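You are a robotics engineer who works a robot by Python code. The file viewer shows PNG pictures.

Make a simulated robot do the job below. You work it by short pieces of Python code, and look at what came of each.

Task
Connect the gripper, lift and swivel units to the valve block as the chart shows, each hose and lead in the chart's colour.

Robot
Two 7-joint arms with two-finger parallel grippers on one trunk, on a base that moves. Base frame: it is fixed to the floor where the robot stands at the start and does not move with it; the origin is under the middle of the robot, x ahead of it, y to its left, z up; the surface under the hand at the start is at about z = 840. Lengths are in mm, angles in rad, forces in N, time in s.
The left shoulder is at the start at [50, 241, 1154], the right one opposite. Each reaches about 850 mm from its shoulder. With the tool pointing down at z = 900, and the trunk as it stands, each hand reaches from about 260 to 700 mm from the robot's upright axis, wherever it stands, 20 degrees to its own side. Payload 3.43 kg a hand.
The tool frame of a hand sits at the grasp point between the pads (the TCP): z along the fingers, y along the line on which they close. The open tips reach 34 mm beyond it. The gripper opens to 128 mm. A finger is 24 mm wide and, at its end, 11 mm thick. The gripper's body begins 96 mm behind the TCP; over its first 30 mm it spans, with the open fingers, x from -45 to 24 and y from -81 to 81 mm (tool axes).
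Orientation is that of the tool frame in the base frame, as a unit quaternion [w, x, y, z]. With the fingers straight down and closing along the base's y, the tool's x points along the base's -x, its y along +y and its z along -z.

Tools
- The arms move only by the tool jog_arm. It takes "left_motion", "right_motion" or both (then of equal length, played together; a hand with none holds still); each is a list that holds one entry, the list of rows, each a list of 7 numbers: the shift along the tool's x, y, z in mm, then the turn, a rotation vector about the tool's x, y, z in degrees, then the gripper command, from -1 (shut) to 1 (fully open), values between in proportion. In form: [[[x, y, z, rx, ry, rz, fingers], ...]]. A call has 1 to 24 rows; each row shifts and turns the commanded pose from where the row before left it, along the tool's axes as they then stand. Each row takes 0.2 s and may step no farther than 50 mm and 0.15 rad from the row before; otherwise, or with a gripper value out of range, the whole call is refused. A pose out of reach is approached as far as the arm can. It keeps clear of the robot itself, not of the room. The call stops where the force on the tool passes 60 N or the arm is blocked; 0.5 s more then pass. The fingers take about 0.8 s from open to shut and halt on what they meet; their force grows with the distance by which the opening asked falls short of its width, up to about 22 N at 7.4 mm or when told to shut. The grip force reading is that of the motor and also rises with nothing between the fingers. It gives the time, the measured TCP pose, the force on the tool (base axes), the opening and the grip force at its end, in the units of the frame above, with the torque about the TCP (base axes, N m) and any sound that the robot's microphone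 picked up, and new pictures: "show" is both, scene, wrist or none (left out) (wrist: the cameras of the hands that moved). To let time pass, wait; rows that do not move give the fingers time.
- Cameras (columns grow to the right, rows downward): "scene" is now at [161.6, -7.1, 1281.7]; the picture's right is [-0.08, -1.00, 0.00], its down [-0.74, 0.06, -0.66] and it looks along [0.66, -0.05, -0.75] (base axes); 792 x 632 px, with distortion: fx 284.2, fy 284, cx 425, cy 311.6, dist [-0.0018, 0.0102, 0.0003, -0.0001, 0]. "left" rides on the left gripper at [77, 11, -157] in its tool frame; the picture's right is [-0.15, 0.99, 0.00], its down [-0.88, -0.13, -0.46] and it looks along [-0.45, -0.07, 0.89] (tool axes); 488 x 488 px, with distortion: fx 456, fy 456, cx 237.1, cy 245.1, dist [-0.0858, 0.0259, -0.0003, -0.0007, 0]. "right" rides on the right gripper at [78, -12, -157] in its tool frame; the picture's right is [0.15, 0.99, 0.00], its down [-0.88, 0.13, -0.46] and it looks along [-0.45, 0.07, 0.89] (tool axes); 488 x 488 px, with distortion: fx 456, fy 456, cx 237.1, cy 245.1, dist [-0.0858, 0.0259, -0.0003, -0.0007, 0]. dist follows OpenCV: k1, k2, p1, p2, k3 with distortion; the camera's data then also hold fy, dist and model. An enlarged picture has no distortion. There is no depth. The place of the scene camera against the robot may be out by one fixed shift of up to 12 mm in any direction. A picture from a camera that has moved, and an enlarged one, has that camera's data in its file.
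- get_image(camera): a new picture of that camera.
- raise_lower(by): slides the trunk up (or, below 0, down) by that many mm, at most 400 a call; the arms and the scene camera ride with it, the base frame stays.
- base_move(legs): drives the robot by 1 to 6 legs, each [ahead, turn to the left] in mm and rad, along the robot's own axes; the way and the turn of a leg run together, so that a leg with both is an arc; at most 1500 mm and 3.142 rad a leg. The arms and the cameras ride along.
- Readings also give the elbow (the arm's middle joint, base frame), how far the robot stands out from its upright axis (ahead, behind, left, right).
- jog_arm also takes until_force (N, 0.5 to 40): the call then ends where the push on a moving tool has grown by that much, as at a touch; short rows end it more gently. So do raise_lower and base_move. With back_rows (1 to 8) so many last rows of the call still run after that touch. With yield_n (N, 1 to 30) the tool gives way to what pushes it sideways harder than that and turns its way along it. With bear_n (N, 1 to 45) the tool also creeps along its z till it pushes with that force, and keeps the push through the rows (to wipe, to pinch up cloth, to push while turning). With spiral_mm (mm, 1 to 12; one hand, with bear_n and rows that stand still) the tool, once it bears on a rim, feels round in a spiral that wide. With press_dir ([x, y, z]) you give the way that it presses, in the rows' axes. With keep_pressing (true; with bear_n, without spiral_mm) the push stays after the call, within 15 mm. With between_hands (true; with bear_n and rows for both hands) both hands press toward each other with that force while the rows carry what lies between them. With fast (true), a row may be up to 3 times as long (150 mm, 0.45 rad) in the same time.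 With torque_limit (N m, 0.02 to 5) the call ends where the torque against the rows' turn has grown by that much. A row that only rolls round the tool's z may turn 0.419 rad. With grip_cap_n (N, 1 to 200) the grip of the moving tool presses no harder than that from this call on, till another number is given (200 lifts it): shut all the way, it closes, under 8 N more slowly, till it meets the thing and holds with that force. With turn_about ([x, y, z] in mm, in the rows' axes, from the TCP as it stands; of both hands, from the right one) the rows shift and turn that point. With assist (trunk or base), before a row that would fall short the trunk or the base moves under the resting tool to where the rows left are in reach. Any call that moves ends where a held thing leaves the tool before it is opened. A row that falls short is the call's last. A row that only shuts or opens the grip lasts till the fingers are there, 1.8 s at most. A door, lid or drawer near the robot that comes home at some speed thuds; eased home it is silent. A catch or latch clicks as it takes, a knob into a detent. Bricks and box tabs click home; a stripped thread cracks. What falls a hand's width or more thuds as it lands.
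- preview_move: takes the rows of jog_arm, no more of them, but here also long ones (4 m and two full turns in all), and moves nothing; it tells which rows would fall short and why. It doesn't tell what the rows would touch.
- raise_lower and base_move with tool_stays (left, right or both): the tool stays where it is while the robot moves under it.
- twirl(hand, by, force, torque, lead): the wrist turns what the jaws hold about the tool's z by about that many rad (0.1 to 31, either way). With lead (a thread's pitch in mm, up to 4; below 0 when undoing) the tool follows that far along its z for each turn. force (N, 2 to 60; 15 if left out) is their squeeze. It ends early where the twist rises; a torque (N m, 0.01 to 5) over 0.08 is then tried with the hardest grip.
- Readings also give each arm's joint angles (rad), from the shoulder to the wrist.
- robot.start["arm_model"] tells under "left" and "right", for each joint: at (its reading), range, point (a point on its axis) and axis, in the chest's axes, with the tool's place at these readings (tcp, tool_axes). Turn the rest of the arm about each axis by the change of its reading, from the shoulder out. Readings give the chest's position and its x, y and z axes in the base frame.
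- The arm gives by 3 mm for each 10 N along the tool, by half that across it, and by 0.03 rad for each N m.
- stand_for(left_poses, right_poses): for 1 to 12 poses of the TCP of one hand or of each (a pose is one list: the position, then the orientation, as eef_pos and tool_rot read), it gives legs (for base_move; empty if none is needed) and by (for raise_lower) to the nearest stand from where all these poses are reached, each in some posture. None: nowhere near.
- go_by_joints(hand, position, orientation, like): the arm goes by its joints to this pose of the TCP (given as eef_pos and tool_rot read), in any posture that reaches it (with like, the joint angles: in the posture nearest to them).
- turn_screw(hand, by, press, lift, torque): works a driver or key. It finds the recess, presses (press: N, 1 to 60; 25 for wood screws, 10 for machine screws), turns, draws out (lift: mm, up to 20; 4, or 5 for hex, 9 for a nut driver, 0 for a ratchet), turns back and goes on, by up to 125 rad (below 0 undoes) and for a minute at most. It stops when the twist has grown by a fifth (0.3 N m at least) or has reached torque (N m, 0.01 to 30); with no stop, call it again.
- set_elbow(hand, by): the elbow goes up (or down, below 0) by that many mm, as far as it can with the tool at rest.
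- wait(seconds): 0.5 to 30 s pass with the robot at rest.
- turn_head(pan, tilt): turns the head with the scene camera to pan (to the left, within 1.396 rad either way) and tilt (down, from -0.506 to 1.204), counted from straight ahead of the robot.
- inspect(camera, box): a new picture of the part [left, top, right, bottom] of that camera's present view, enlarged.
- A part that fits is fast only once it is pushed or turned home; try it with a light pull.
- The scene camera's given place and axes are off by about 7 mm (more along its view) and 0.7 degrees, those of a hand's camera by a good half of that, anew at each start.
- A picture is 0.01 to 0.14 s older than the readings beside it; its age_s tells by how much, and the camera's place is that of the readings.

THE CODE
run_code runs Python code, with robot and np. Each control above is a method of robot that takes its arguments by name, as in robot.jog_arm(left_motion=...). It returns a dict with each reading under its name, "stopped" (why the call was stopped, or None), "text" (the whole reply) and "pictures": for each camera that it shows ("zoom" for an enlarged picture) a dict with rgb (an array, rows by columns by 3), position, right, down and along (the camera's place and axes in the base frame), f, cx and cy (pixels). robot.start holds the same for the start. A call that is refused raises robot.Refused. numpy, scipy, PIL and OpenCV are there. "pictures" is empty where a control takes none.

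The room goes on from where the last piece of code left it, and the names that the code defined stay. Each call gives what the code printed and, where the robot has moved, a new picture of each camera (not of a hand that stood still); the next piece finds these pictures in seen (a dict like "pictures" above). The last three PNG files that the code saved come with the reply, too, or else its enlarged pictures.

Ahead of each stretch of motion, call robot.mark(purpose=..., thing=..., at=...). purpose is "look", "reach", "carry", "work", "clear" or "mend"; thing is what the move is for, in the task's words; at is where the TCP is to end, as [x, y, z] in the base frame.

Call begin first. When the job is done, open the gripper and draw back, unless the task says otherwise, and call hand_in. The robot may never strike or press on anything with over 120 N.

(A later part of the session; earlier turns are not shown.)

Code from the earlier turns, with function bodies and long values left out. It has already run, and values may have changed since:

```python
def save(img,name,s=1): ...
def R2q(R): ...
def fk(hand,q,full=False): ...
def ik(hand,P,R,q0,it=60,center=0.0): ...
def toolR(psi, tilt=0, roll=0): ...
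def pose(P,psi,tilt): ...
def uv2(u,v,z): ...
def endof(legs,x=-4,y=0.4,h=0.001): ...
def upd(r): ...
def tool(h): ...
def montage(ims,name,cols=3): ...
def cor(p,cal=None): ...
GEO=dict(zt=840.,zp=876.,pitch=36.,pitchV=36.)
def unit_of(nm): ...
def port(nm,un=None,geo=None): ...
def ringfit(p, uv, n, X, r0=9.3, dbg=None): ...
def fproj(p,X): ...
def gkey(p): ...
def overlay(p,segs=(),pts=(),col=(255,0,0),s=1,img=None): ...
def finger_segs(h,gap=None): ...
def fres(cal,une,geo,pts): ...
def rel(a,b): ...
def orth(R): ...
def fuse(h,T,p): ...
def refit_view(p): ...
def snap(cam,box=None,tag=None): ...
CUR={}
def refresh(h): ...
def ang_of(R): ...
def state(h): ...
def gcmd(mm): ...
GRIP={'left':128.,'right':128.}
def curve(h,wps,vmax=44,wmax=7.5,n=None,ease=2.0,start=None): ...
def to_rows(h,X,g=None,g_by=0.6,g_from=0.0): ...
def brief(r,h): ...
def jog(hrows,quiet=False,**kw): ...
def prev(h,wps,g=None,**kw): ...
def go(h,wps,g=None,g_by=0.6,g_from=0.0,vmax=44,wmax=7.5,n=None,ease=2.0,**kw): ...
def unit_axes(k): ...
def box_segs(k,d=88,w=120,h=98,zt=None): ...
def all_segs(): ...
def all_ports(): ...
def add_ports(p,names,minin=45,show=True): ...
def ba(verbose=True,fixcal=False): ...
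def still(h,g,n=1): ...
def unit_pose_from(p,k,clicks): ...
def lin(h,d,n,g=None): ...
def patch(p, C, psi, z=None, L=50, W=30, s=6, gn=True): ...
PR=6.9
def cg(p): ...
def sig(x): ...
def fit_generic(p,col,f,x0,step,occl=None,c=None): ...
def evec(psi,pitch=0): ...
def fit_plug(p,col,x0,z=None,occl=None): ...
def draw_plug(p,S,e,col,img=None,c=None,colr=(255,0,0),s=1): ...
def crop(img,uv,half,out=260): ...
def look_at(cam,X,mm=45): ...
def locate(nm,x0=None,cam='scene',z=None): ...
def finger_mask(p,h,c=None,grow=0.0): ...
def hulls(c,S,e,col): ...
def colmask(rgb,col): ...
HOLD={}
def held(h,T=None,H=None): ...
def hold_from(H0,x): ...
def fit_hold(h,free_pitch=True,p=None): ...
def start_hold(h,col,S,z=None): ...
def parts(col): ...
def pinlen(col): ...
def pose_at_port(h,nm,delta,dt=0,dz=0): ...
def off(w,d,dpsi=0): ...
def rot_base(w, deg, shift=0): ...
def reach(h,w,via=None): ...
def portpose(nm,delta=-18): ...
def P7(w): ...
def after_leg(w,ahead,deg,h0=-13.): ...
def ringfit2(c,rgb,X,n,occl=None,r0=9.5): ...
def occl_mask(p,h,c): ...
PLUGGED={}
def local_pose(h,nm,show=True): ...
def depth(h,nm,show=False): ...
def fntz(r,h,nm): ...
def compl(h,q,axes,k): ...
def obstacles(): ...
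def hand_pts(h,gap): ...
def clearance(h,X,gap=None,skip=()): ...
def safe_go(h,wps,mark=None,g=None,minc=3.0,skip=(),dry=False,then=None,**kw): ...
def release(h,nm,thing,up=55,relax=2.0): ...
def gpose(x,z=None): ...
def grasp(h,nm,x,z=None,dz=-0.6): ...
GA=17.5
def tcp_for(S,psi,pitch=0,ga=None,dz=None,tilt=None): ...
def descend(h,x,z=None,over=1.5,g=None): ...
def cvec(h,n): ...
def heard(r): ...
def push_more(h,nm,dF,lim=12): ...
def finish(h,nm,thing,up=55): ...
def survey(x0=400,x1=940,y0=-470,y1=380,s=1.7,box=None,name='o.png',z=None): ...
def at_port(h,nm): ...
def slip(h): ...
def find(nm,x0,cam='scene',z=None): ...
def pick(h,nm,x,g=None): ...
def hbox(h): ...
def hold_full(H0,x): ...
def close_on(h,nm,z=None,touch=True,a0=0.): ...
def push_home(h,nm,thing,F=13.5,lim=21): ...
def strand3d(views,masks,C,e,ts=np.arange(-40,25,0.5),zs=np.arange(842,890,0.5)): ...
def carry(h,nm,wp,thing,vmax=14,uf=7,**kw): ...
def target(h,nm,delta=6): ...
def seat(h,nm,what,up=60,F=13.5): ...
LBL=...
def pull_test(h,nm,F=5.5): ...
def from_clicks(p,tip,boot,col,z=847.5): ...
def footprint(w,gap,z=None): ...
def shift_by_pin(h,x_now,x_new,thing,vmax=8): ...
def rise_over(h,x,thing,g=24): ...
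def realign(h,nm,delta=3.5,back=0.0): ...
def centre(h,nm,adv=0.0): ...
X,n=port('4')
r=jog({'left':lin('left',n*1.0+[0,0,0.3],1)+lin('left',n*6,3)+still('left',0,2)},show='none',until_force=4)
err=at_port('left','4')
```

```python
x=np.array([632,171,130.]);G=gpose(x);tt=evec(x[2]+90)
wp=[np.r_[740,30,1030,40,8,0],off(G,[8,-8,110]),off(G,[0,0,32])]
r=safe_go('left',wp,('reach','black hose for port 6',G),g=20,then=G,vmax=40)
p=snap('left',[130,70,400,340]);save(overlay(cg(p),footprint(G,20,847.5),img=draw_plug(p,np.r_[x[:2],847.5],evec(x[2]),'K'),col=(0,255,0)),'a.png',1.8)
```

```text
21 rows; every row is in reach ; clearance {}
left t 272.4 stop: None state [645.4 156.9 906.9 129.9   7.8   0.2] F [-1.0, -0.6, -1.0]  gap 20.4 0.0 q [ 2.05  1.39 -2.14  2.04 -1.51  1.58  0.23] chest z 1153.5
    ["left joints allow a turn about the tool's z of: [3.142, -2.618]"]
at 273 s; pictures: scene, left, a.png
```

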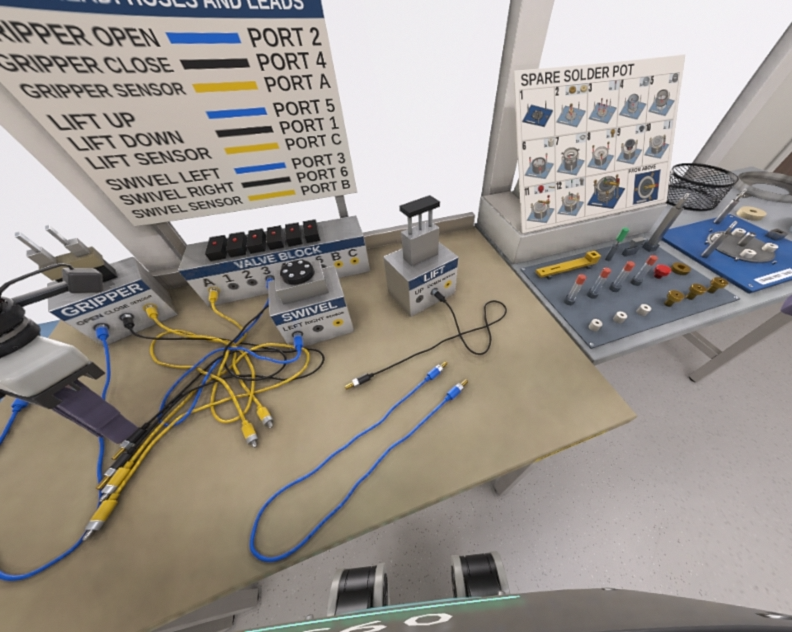

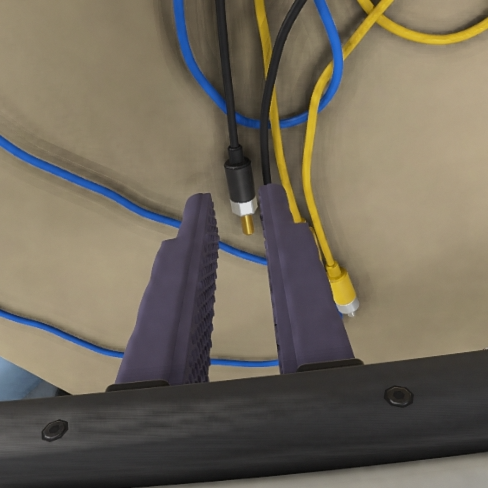

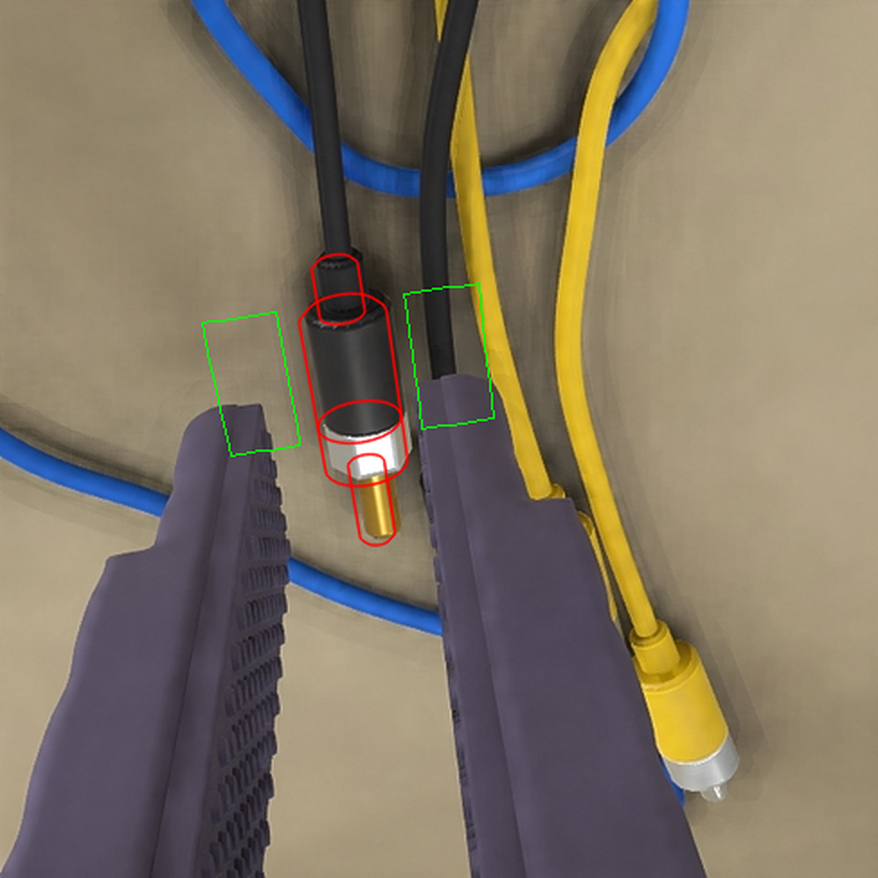

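```python
def sweep_in(h,x,side,dist=12,dpsi=6,hz=8.5,gap=20,fwd=1.0):
    # side=+1: the neighbour is on the plug's left; the plug is eased to its right
    e=evec(x[2]);tt=evec(x[2]+90)*side;x=np.r_[x[:2]+e[:2]*fwd,x[2]];G=gpose(x);G[3]+=360*round((state(h)[3]-G[3])/360)
    W0=off(G,-tt*(gap/2-8.3));C=np.r_[x[:2],0]-e*GA-tt*(gap/2-8.3+dist);psi=x[2]-side*dpsi;xc=np.r_[(C+evec(psi)*GA)[:2],psi];W1=gpose(xc);W1[3]=G[3]-side*dpsi
    X=np.r_[[off(W0,[0,0,22]),off(W0,[0,0,14])],np.linspace(off(W0,[0,0,hz-0.6]),off(W1,[0,0,hz-1.2]),5),[off(W1,[0,0,3]),off(W1,[0,0,-1.8])]]
    r=jog({h:to_rows(h,X,gap,0.2)+still(h,gap,2)},show='none',until_force=8);print(' off',(state(h)-W1).round(1))
    return r,xc
x,f=fit_plug(p,'K',[632.5,170,131]);print(x)
r,xc=sweep_in('left',x,+1)
x2,im=find('K3a',xc,'left');P,R=CUR['left'];print(R.T@(np.r_[x2[:2],847.5]-P))
save(snap('left',[160,120,330,290])['rgb'],'b.png')
```

```text
[632.021 169.221 130.271]
left t 278.1 stop: stopped in row 10 (left hand): the force on the tool changed by as much as was asked; the commanded pose now lies on the row's line, as far along as the tool got state [656.  158.7 879.2 124.5   8.    0. ] F [-0.1, 0.7, 2.9]  gap 20.4 0.0 q [ 1.97  1.37 -2.15  2.   -1.56  1.5   0.13] chest z 1153.9
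    ["left joints allow a turn about the tool's z of: [3.142, -2.793]", "stopped in row 10 (left hand): the force on the tool changed by as much as was asked; the commanded pose now lies on the row's line, as far along as the tool got"]
 off [ 0.6 -3.4  3.3  0.2 -0.   0. ]
K3a left [642.2 175.5 120.8] -309
[-17.072   1.892  34.376]
at 279 s; pictures: scene, left, b.png
```

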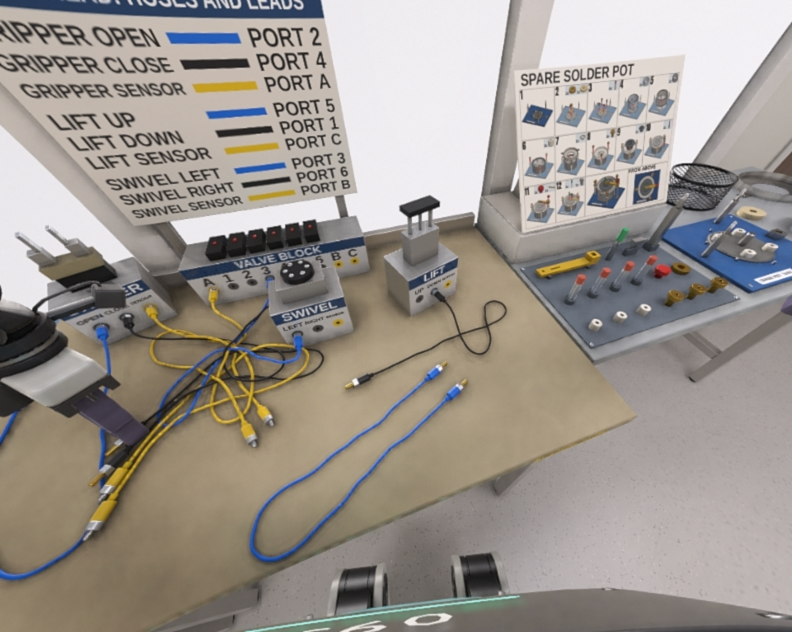

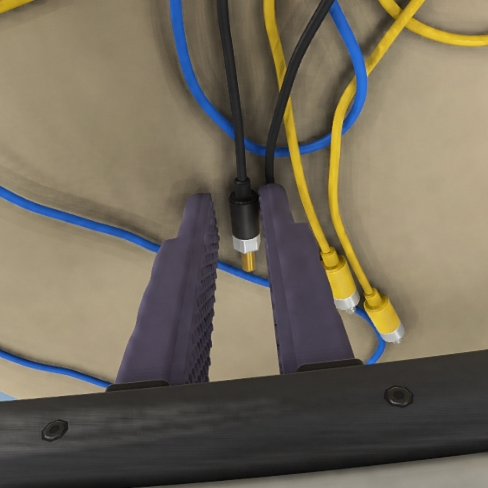

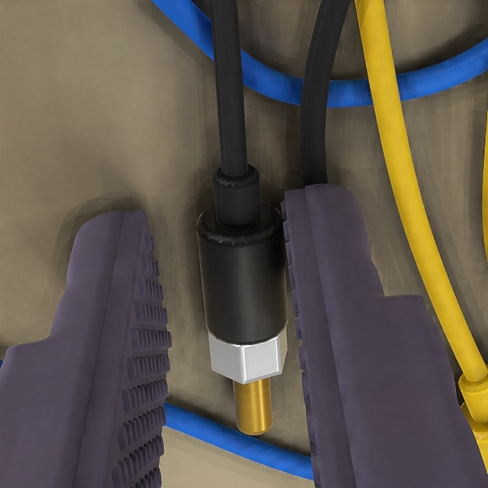

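```python
robot.mark(purpose='mend',thing='black hose for port 6',at=[666,166,876])
st=state('left');tt=evec(st[3]+90);e=evec(st[3])
W0=off(st,[0,0,7.5]);W1=off(W0,-tt*12+e*2,-6)
X=np.r_[[off(st,[0,0,4]),W0],np.linspace(W0,W1,5)[1:]]
r=jog({'left':to_rows('left',X)+still('left',20,1)},show='none',until_force=8)
p=snap('left',[160,100,360,300]);save(p['rgb'],'b.png',1.4)
```

```text
left t 280.9 stop: None state [664.6 168.7 885.5 118.6   8.    0. ] F [-0.4, 0.0, 0.7]  gap 20.5 0.0 q [ 1.98  1.38 -2.14  1.98 -1.57  1.53 -0.01] chest z 1154.0
    ["left joints allow a turn about the tool's z of: [2.967, -2.967]"]
at 281 s; pictures: scene, left, b.png
```

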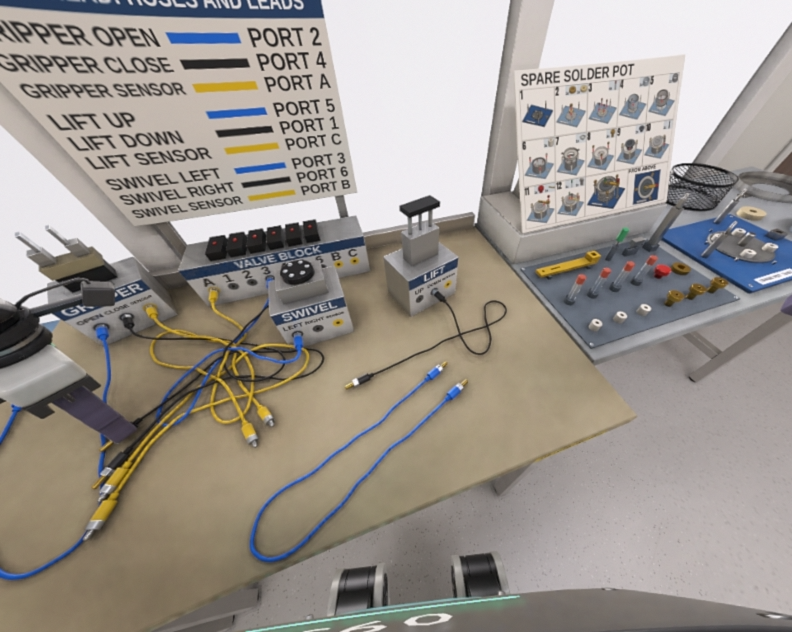

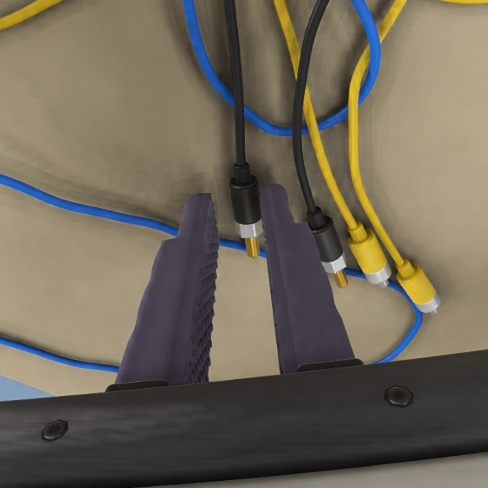

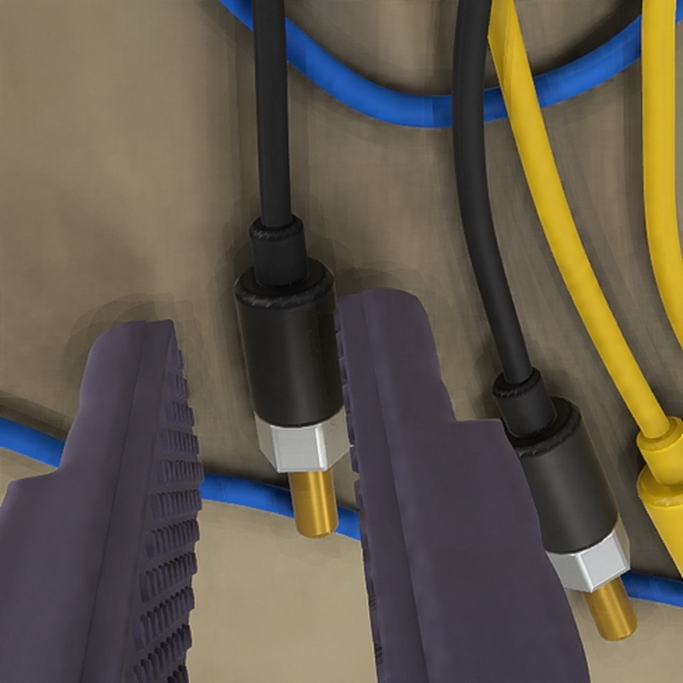

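```python
def settle(h,x,gap=None,keep=True):
    st=state(h);G=gpose(x);G[3]+=360*round((st[3]-G[3])/360)
    if keep:  # keep the side place and heading, mend only the place along the plug
        e=evec(st[3]);G=np.r_[st[:3]+e*((G[:3]-st[:3])@e),st[3:]];G[2]=gpose(x)[2]
    X=np.array([off(G,[0,0,(st[2]-G[2])*0.5]),off(G,[0,0,1.5]),off(G,[0,0,-1.8])])
    r=jog({h:to_rows(h,X,gap)+still(h,gap or GRIP[h],2)},show='none',until_force=9);print(' off',(state(h)-G).round(1))
    if r['stopped'] or state(h)[2]>G[2]+2.2: raise RuntimeError('descent stopped')
    if r[h+'_mean force'][2]<0.8: r=jog({h:lin(h,[0,0,-1.5],1)+still(h,GRIP[h],2)},show='none')
    return r[h+'_mean force'][2]>0.8
P,R=CUR['left'];x,im=find('K3a',np.r_[P[:2]+evec(118)[:2]*20,118],'left');save(im,'c.png')
tch=settle('left',x)
im0=close_on('left','K3a',touch=tch);save(im0,'b.png')
T,n,st=target('left','6')
wp=[off(st,[8,3,32],-8),np.r_[760,130,928,50,T[4],0],np.r_[800,35,945,-15,T[4],0],np.r_[800,-70,950,-35,T[4],0],off(T,-n*2+[0,6,44],-14),off(T,-n*7+[0,0,4],-2),off(T,-n*7),T]
X=safe_go('left',wp,dry=True,vmax=20,then=off(T,n*25))
```

```text
K3a left [653.9 183.5 114.8] -273
left t 285.5 stop: None state [666.8 165.1 875.7 118.6   7.9  -0.1] F [0.7, 1.5, 3.9] [0.57, 0.78, 3.69] gap 20.6 0.0 q [ 1.95  1.36 -2.14  1.97 -1.58  1.49  0.  ] chest z 1154.1
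    ["left joints allow a turn about the tool's z of: [2.967, -2.967]"]
 off [ 0.6 -0.6 -0.2  0.  -0.1 -0.1]
left t 286.2 stop: None state [666.4 164.9 875.7 118.6   7.8   0. ] F [0.0, 0.3, 2.8] [-0.02, 0.19, 3.19] gap 12.7 21.9 q [ 1.95  1.36 -2.14  1.97 -1.58  1.49  0.  ] chest z 1154.0
    ["left joints allow a turn about the tool's z of: [2.967, -2.967]"]
hold S [-18.5  -0.1  31.2] x [ 1.13 -0.07  0.  ]
32 rows; every row is in reach ; clearance {'V': (6.0, 32), 'S': (14.2, 25), 'Sdisc': (22.9, 31), 'Sup': (26.9, 26), 'plug3': (28.3, 24), 'plug4': (29.6, 26)}
at 287 s; pictures: scene, left, c.png, b.png
```

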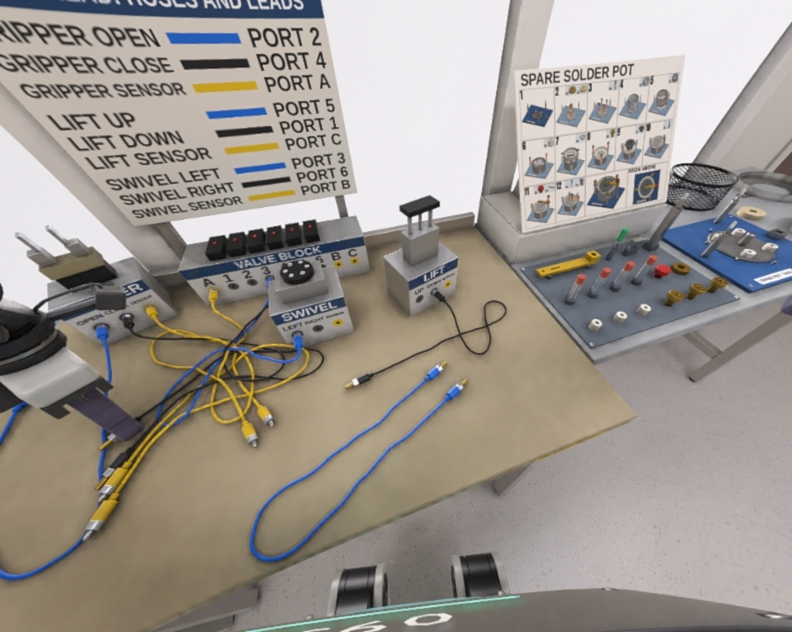

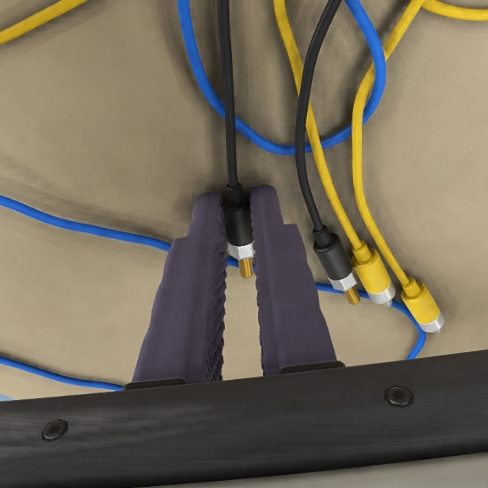

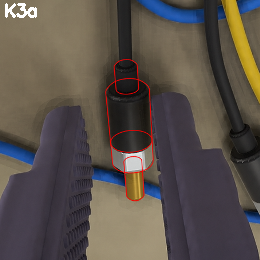

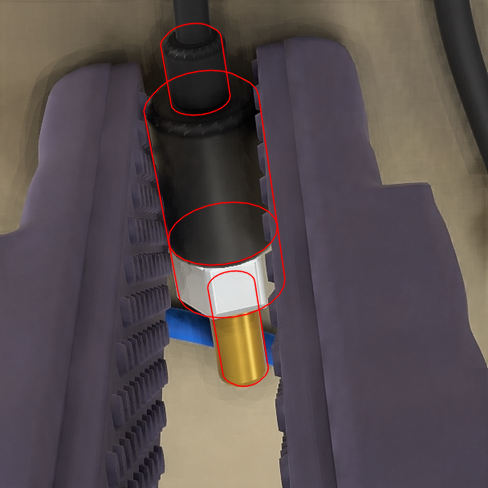

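```python
wp=[off(st,[8,3,32],-8),np.r_[760,130,928,50,T[4],0],np.r_[800,35,945,-15,T[4],0],np.r_[800,-70,950,-35,T[4],0],off(T,-n*0+[0,6,44],-14),off(T,-n*4+[0,0,2],-2),off(T,-n*4),T]
r=carry('left','6',wp,'black hose to port 6',vmax=20)
```

```text
31 rows; every row is in reach ; clearance {'V': (6.0, 31), 'S': (14.6, 24), 'Sdisc': (25.5, 31), 'Sup': (27.6, 25), 'plug3': (28.2, 23), 'plug4': (29.7, 25), 'Vsol': (29.8, 27)}
left t 301.1 stop: None state [795.  -92.6 947.8 -32.2   7.4   0.3] F [-0.6, 0.0, 0.1]  gap 12.6 22.3 q [ 1.83  0.62 -1.92  1.28 -1.39  1.34 -2.58] chest z 1155.8
    ["left joints allow a turn about the tool's z of: [0.349, -5.76]"]
left t 306.5 stop: None state [ 785.2 -187.8  911.1  -14.1    7.8    0.1] F [-0.1, 2.9, 0.7]  gap 12.6 21.3 q [ 1.71  0.3  -1.92  1.   -1.4   1.31 -2.22] chest z 1155.8
    ["left joints allow a turn about the tool's z of: [0.698, -5.411]"]
rings [('5', [-0.66, 0.72], 76), ('6', [-0.84, 0.73], 49), ('B', [-1.52, -1.82], 14), ('C', [-1.06, 0.68], 120)] corr ntz [ 0.51  0.69 -1.24] cost 16.4 
 tip-port (n,t,z) [-5.35  1.06  2.35] axis t,z deg [-0.26  0.01]
 slip [(-0.56, -2.67, 0.65), (-0.22, 0.0, 0.96)] err [-4.35  1.06  1.55]
at 307 s; pictures: scene, left, a.png
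```

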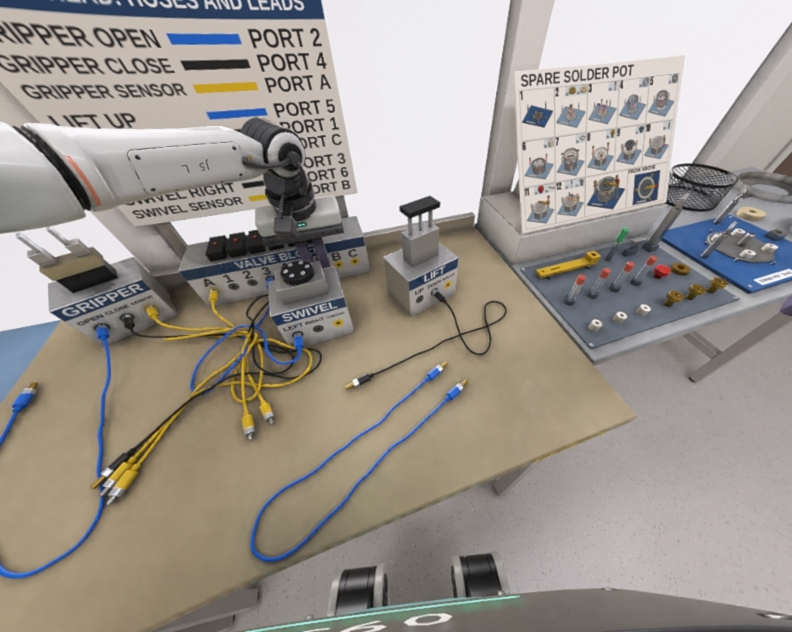

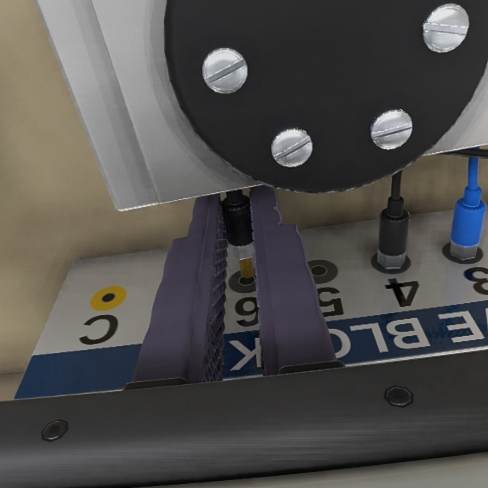

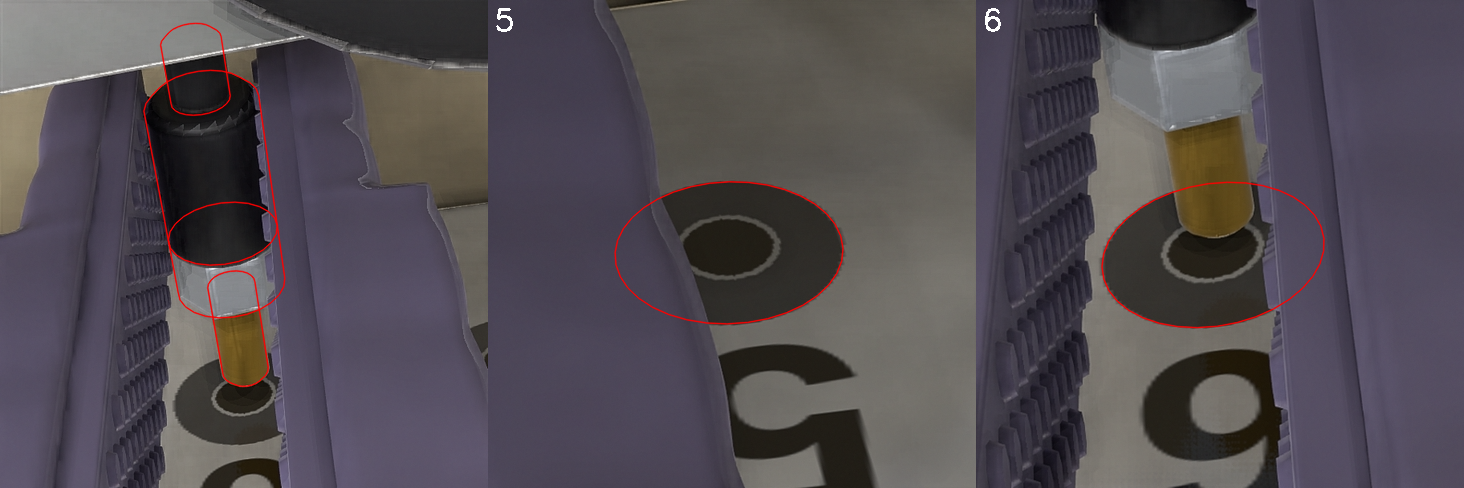

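```python
_ringfit2=ringfit2
def ringfit2(*a,**k):
    f=_ringfit2(*a,**k);return f if f is not None and f[2]>=24 else None
def close_in(h,nm,what):
    err=HOLD[h]['err'];n=port(nm)[1]
    robot.mark(purpose='work',thing=what+' into '+LBL[nm],at=[float(v) for v in state(h)[:3]+n*(pinlen(HOLD[h]['col'])-err[0])])
    for _ in range(2):
        if np.hypot(err[1],err[2])<0.55 and err[0]>-3.2: break
        err=centre(h,nm,max(0.,-err[0]-2.0))
        if np.hypot(err[1],err[2])<0.9: break
    if np.hypot(err[1],err[2])>1.0: raise RuntimeError('not centred')
    return err
err=at_port('left','6');err=close_in('left','6','black hose')
if seat('left','6','black hose',up=115):
    survey(450,900,-200,330,2.4);save(snap('scene',[170,305,302,410])['rgb'],'b.png')
```

```text
rings [('5', [-0.66, 0.72], 76), ('6', [-0.84, 0.73], 49), ('C', [-1.06, 0.68], 120)] corr ntz [ 0.48  0.54 -1.16] cost 0.9 
 tip-port (n,t,z) [-5.36  1.    2.4 ] axis t,z deg [-0.25 -0.  ]
 slip [(-0.56, -2.67, 0.62), (-0.33, 0.0, 0.96)] err [-4.36  1.    1.6 ]
left t 307.3 stop: None state [ 788.4 -188.6  908.8  -14.1    7.8    0.1] F [-0.1, 1.0, 0.0]  gap 12.6 22.3 q [ 1.71  0.3  -1.92  0.98 -1.4   1.31 -2.24] chest z 1155.8
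    ["left joints allow a turn about the tool's z of: [0.698, -5.411]"]
rings [('5', [0.22, 0.73], 82), ('6', [0.48, 0.72], 54), ('C', [0.77, 0.72], 120)] corr ntz [-0.59 -0.31  0.16] cost 0.4 
 tip-port (n,t,z) [-3.24 -0.17  1.32] axis t,z deg [-0.3  -0.07]
 slip [(-0.22, 0.0, 0.53), (-0.22, 0.0, 0.96)] err [-2.24 -0.17  0.52]
left t 309.7 stop: None state [ 805.  -192.1  908.3  -14.1    7.1   -0.3] F [-13.0, 6.5, 2.3] [-13.29, 6.06, 2.92] gap 12.6 21.9 q [ 1.67  0.24 -1.89  0.81 -1.38  1.34 -2.35] chest z 1153.8
    ["left joints allow a turn about the tool's z of: [0.524, -5.411]", 'heard: snap']
 F ntz [-14.4   2.7   2.9] tip [14.57 -0.01 -0.27] slip [(-0.22, 0.0, 0.7), (0.44, -0.22, 0.9)]
left t 310.8 stop: None state [ 804.3 -192.5  908.4  -14.     8.4   -0.4] F [5.0, 0.9, -0.9] [4.47, 1.25, -0.24] gap 12.6 22.4 q [ 1.69  0.26 -1.9   0.88 -1.4   1.31 -2.3 ] chest z 1154.7
    ["left joints allow a turn about the tool's z of: [0.698, -5.411]"]
 pull F ntz [ 4.   2.3 -0.2] tip [14.57  0.04 -0.06] slip [(-0.22, 0.0, 0.73), (0.44, -0.22, 0.9)] HOLDS
left t 312.7 stop: None state [ 787.5 -189.6 1021.   -14.     8.    -0.3] F [0.4, 0.2, 0.5]  gap 26.4 0.0 q [ 1.88  0.28 -1.87  0.92 -1.31  1.49 -2.29] chest z 1155.5
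    ["left joints allow a turn about the tool's z of: [0.698, -5.411]"]
at 313 s; pictures: scene, left, a.png, o.png, b.png
```

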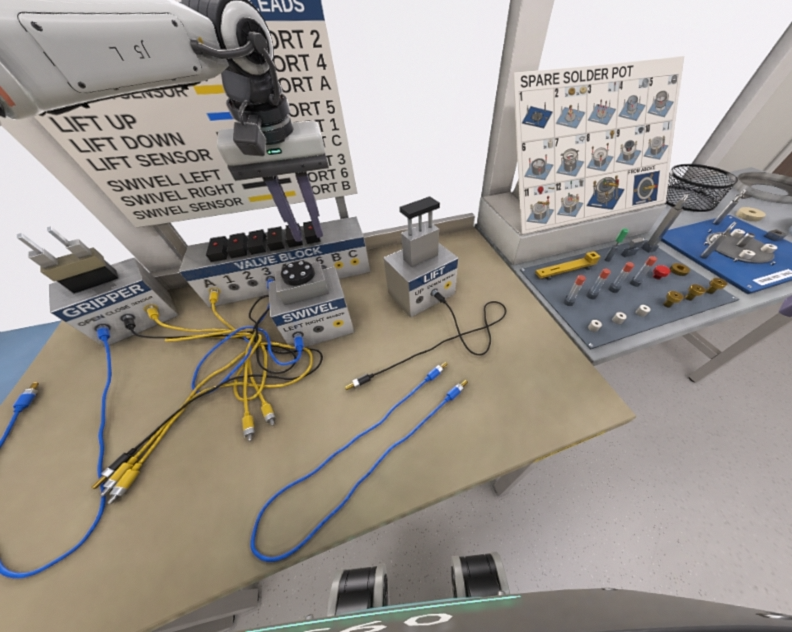

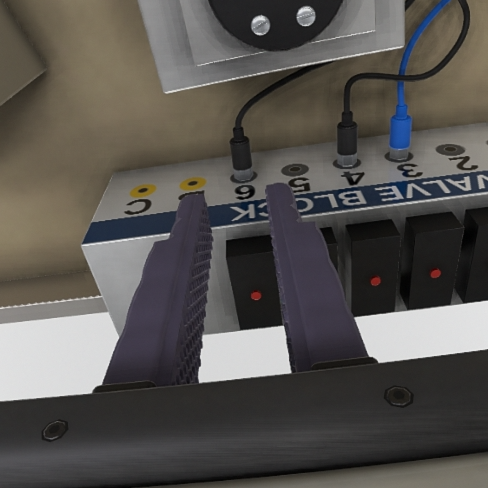

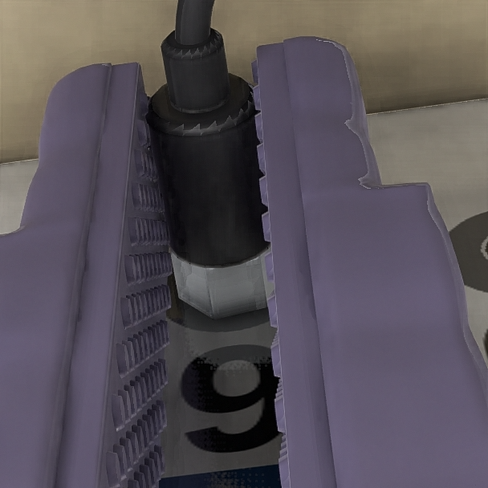

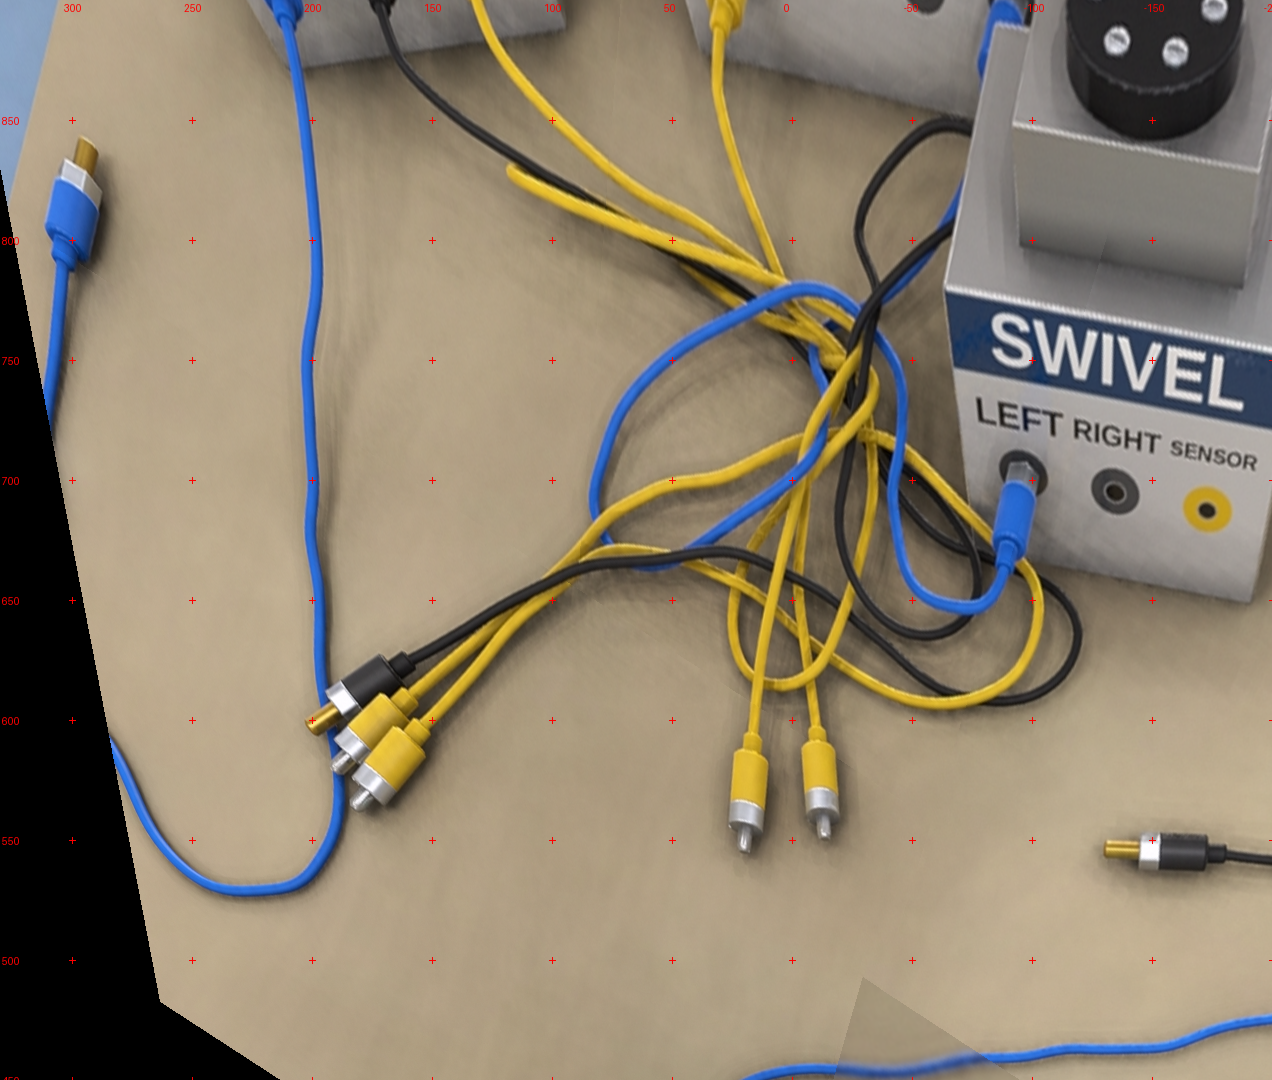

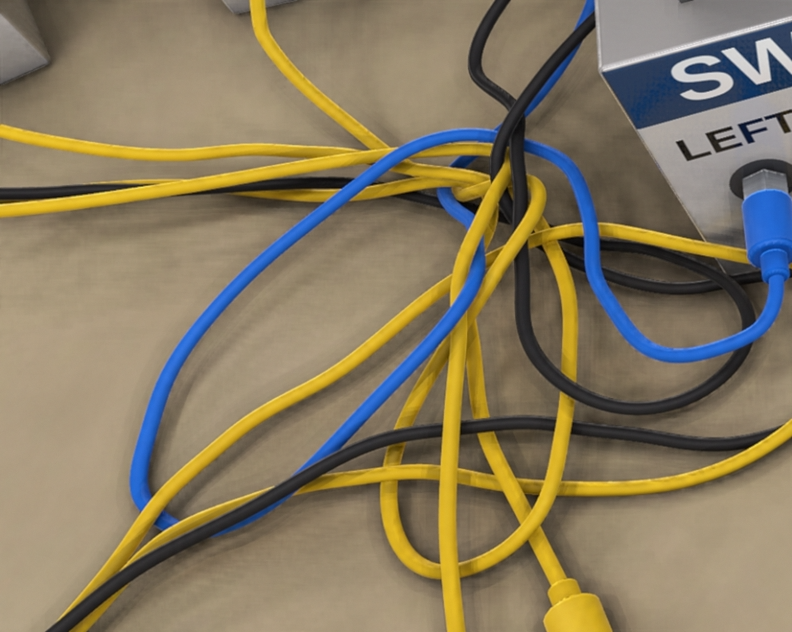

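```python
import inspect as _i
print(PLUGGED)
print(state('left'),state('right'))
p=robot.get_image(camera='scene')
print(p.keys())
```

```text
{'LD': 'K', 'A': 'Y', 'SL': 'B', 'GS': 'Y', '3': 'B', 'GC': 'K', 'GO': 'B', '4': 'K', '6': 'K'}
[ 787.456 -189.648 1020.979  -13.989    7.987   -0.287] [ 227.509 -606.872 1060.775  -75.037   19.891   -0.034]
dict_keys(['stopped', 'text', 'taken', 'pictures'])
at 313 s; pictures: none, as the robot has not moved
```

```python
survey()
```

```text
at 313 s; pictures: o.png
```

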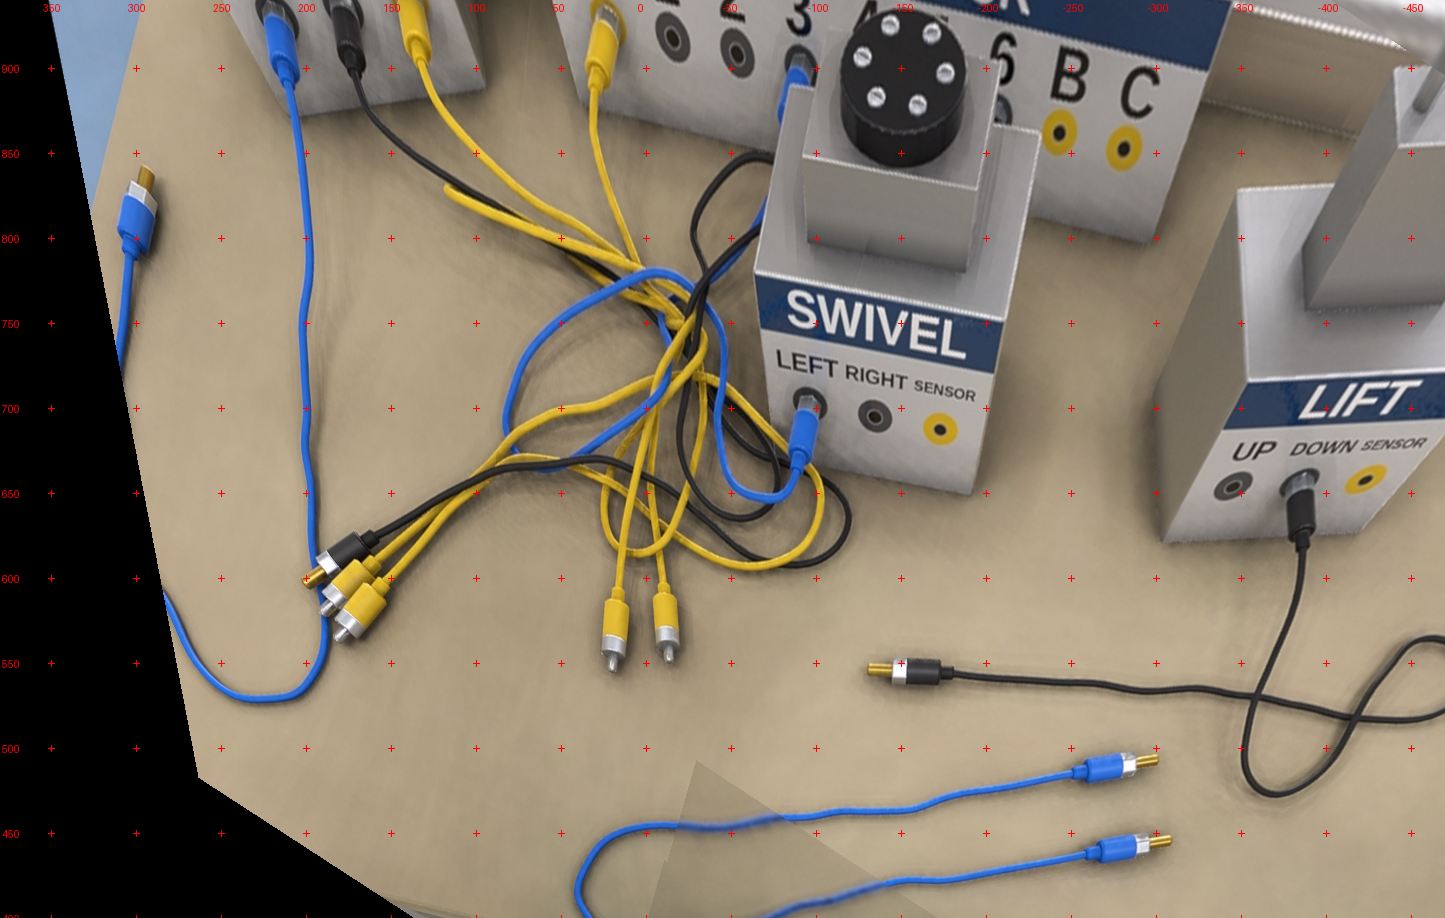

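```python
p=snap('scene');save(p['rgb'],'s.png')
p=look_at('scene',np.array([595,175,848]),50);save(p['rgb'],'z.png')
```

```text
at 313 s; pictures: s.png, z.png
```

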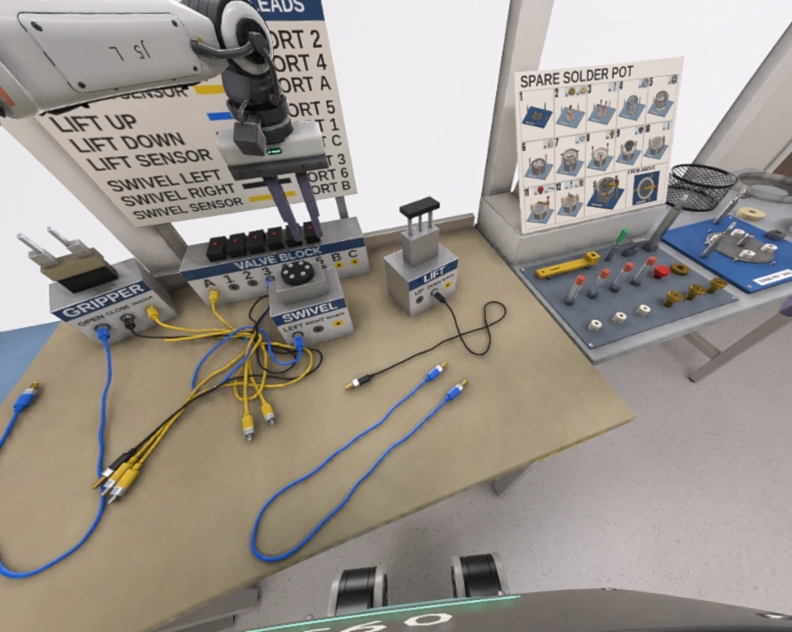

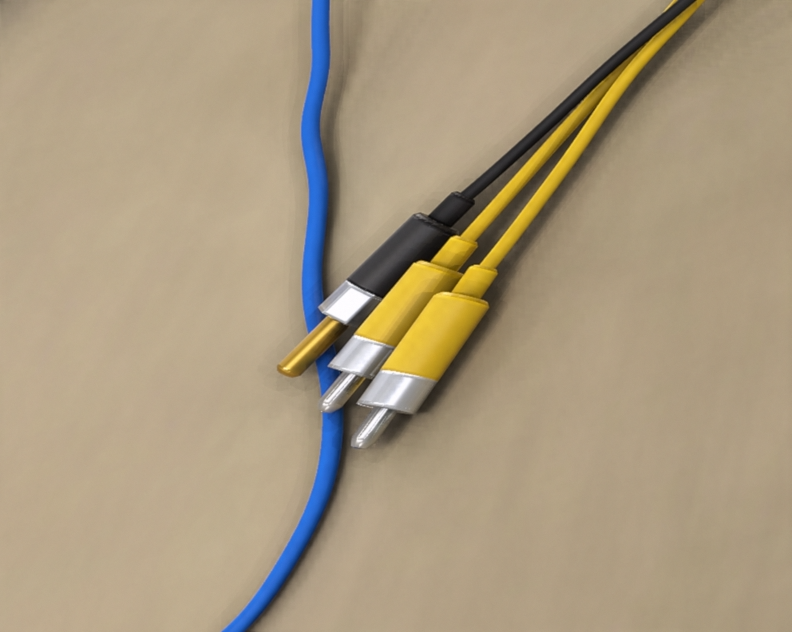

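```python
pz=p
xs={}
for nm,tip,boot in [('K3b',(283,372),(465,198)),('Y2a',(325,408),(468,240)),('Y2b',(357,443),(486,268))]:
    x0=from_clicks(pz,tip,boot,nm[0]);x,f=fit_plug(pz,nm[0],x0);xs[nm]=x0;print(nm,x0.round(1),x.round(1),round(f))
im=None
for nm,x in xs.items(): im=draw_plug(pz,np.r_[x[:2],847.5],evec(x[2]),nm[0],img=im)
save(im,'z.png')
print(PR,GEO,pinlen('K'),pinlen('Y'))
k=xs['K3b'];e=evec(k[2])[:2];t=evec(k[2]+90)[:2]
for nm in('Y2a','Y2b'):
    y=xs[nm];ey=evec(y[2])[:2]
    print(nm,[(round(((y[:2]+ey*a)-k[:2])@e,1),round(((y[:2]+ey*a)-k[:2])@t,1)) for a in(13,0,-27,-35)])
for nm in xs: print(nm,reach('left',gpose(xs[nm])))
for nm in ['SR','SS','B','C','LS','LU','5','1','2']: print(nm,portpose(nm).round(0),reach('left',portpose(nm)))
```

```text
K3b [602.8 187.1 123.1] [602.6 186.6 124.8] -699
Y2a [583.5 182.3 132.7] [582.4 181.2 136.4] -1132
Y2b [569.1 175.1 138.5] [569.  174.9 139.9] -1110
6.9 {'zt': np.float64(840.5700175327191), 'zp': np.float64(879.093854681347), 'pitch': np.float64(36.005314820309344), 'pitchV': np.float64(35.99286769324921), 'fw': np.float64(11.68062854930375), 'fb': np.float64(0.7371189705578637), 'fz': np.float64(33.61910128262716)} 14.7 9.0
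Y2a [(np.float64(19.3), np.float64(20.9)), (np.float64(6.5), np.float64(18.8)), (np.float64(-20.1), np.float64(14.2)), (np.float64(-28.0), np.float64(12.9))]
Y2b [(np.float64(20.9), np.float64(38.3)), (np.float64(8.4), np.float64(34.8)), (np.float64(-17.7), np.float64(27.6)), (np.float64(-25.4), np.float64(25.5))]
K3b ok
Y2a ok
Y2b ok
SR [ 646. -130.  908.  -11.    8.    0.] ok
SS [ 640. -165.  908.  -11.    8.    0.] ok
B [ 801. -229.  908.  -14.    8.    0.] ok
C [ 792. -264.  908.  -14.    8.    0.] ok
LS [ 612. -400.  908.    3.    8.    0.] 16-19:the arm would meet the rob
LU [ 608. -328.  908.    3.    8.    0.] ok
5 [ 818. -159.  908.  -14.    8.    0.] ok
1 [852. -19. 908. -14.   8.   0.] ok
2 [844. -54. 908. -14.   8.   0.] ok
at 313 s; pictures: scene, z.png
```

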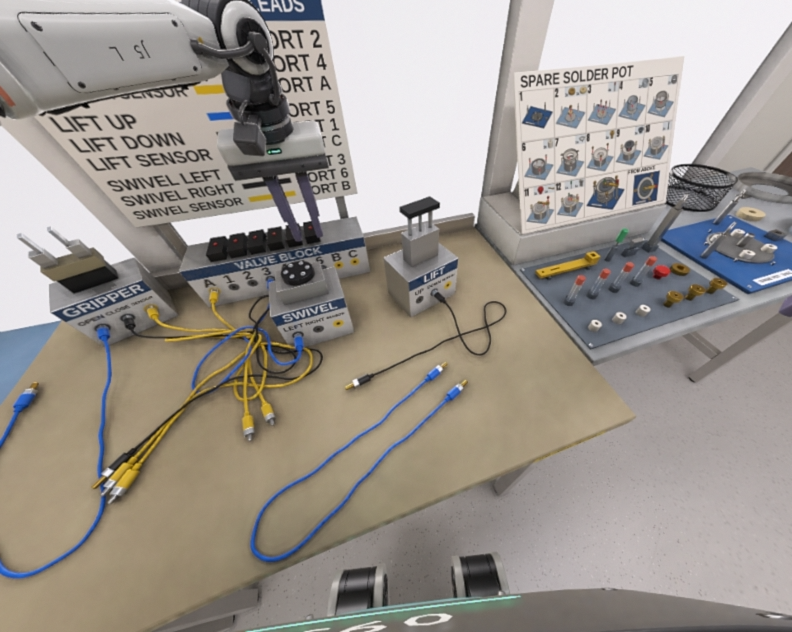

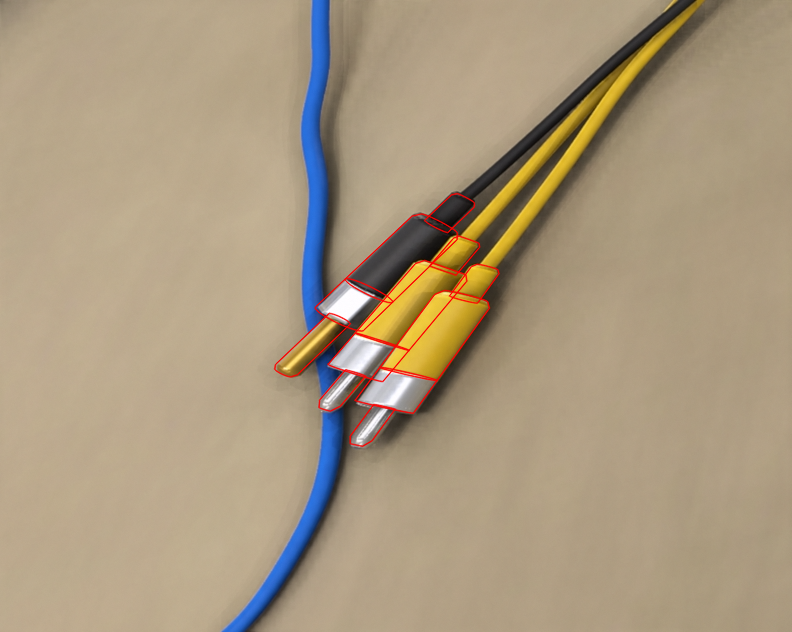

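```python
k=np.array([602.6,186.8,124.5]);e=evec(k[2]);G=gpose(k)
W=off(G,e*24+[0,0,30]);st=state('left')
wp=[off(st,[-25,70,8],15),np.r_[W[:2]+[20,-30],985,W[3]-15,8,0],W]
r=safe_go('left',wp,('reach','black hose plug for SWIVEL RIGHT',G),g=19.5)
print(state('left'))
p=look_at('left',np.r_[k[:2],847.5]+evec(k[2]+90)*12-e*8,50)
im=p['rgb']
for nm,x in xs.items(): im=draw_plug(p,np.r_[x[:2],847.5],evec(x[2]),nm[0],img=im)
save(np.concatenate([p['rgb'],im],1),'z.png')
```

```text
20 rows; every row is in reach ; clearance {'Sdisc': (8.4, 4), 'Sup': (13.0, 5)}
left t 317.2 stop: None state [602.4 189.8 905.6 124.4   7.9   0.2] F [-0.4, 0.5, 0.0]  gap 20.3 0.0 q [ 2.24  1.6  -2.28  2.22 -1.58  1.69  0.15] chest z 1152.6
    ["left joints allow a turn about the tool's z of: [3.142, -2.793]"]
[602.367 189.811 905.628 124.449   7.938   0.193]
at 317 s; pictures: scene, left, z.png
```

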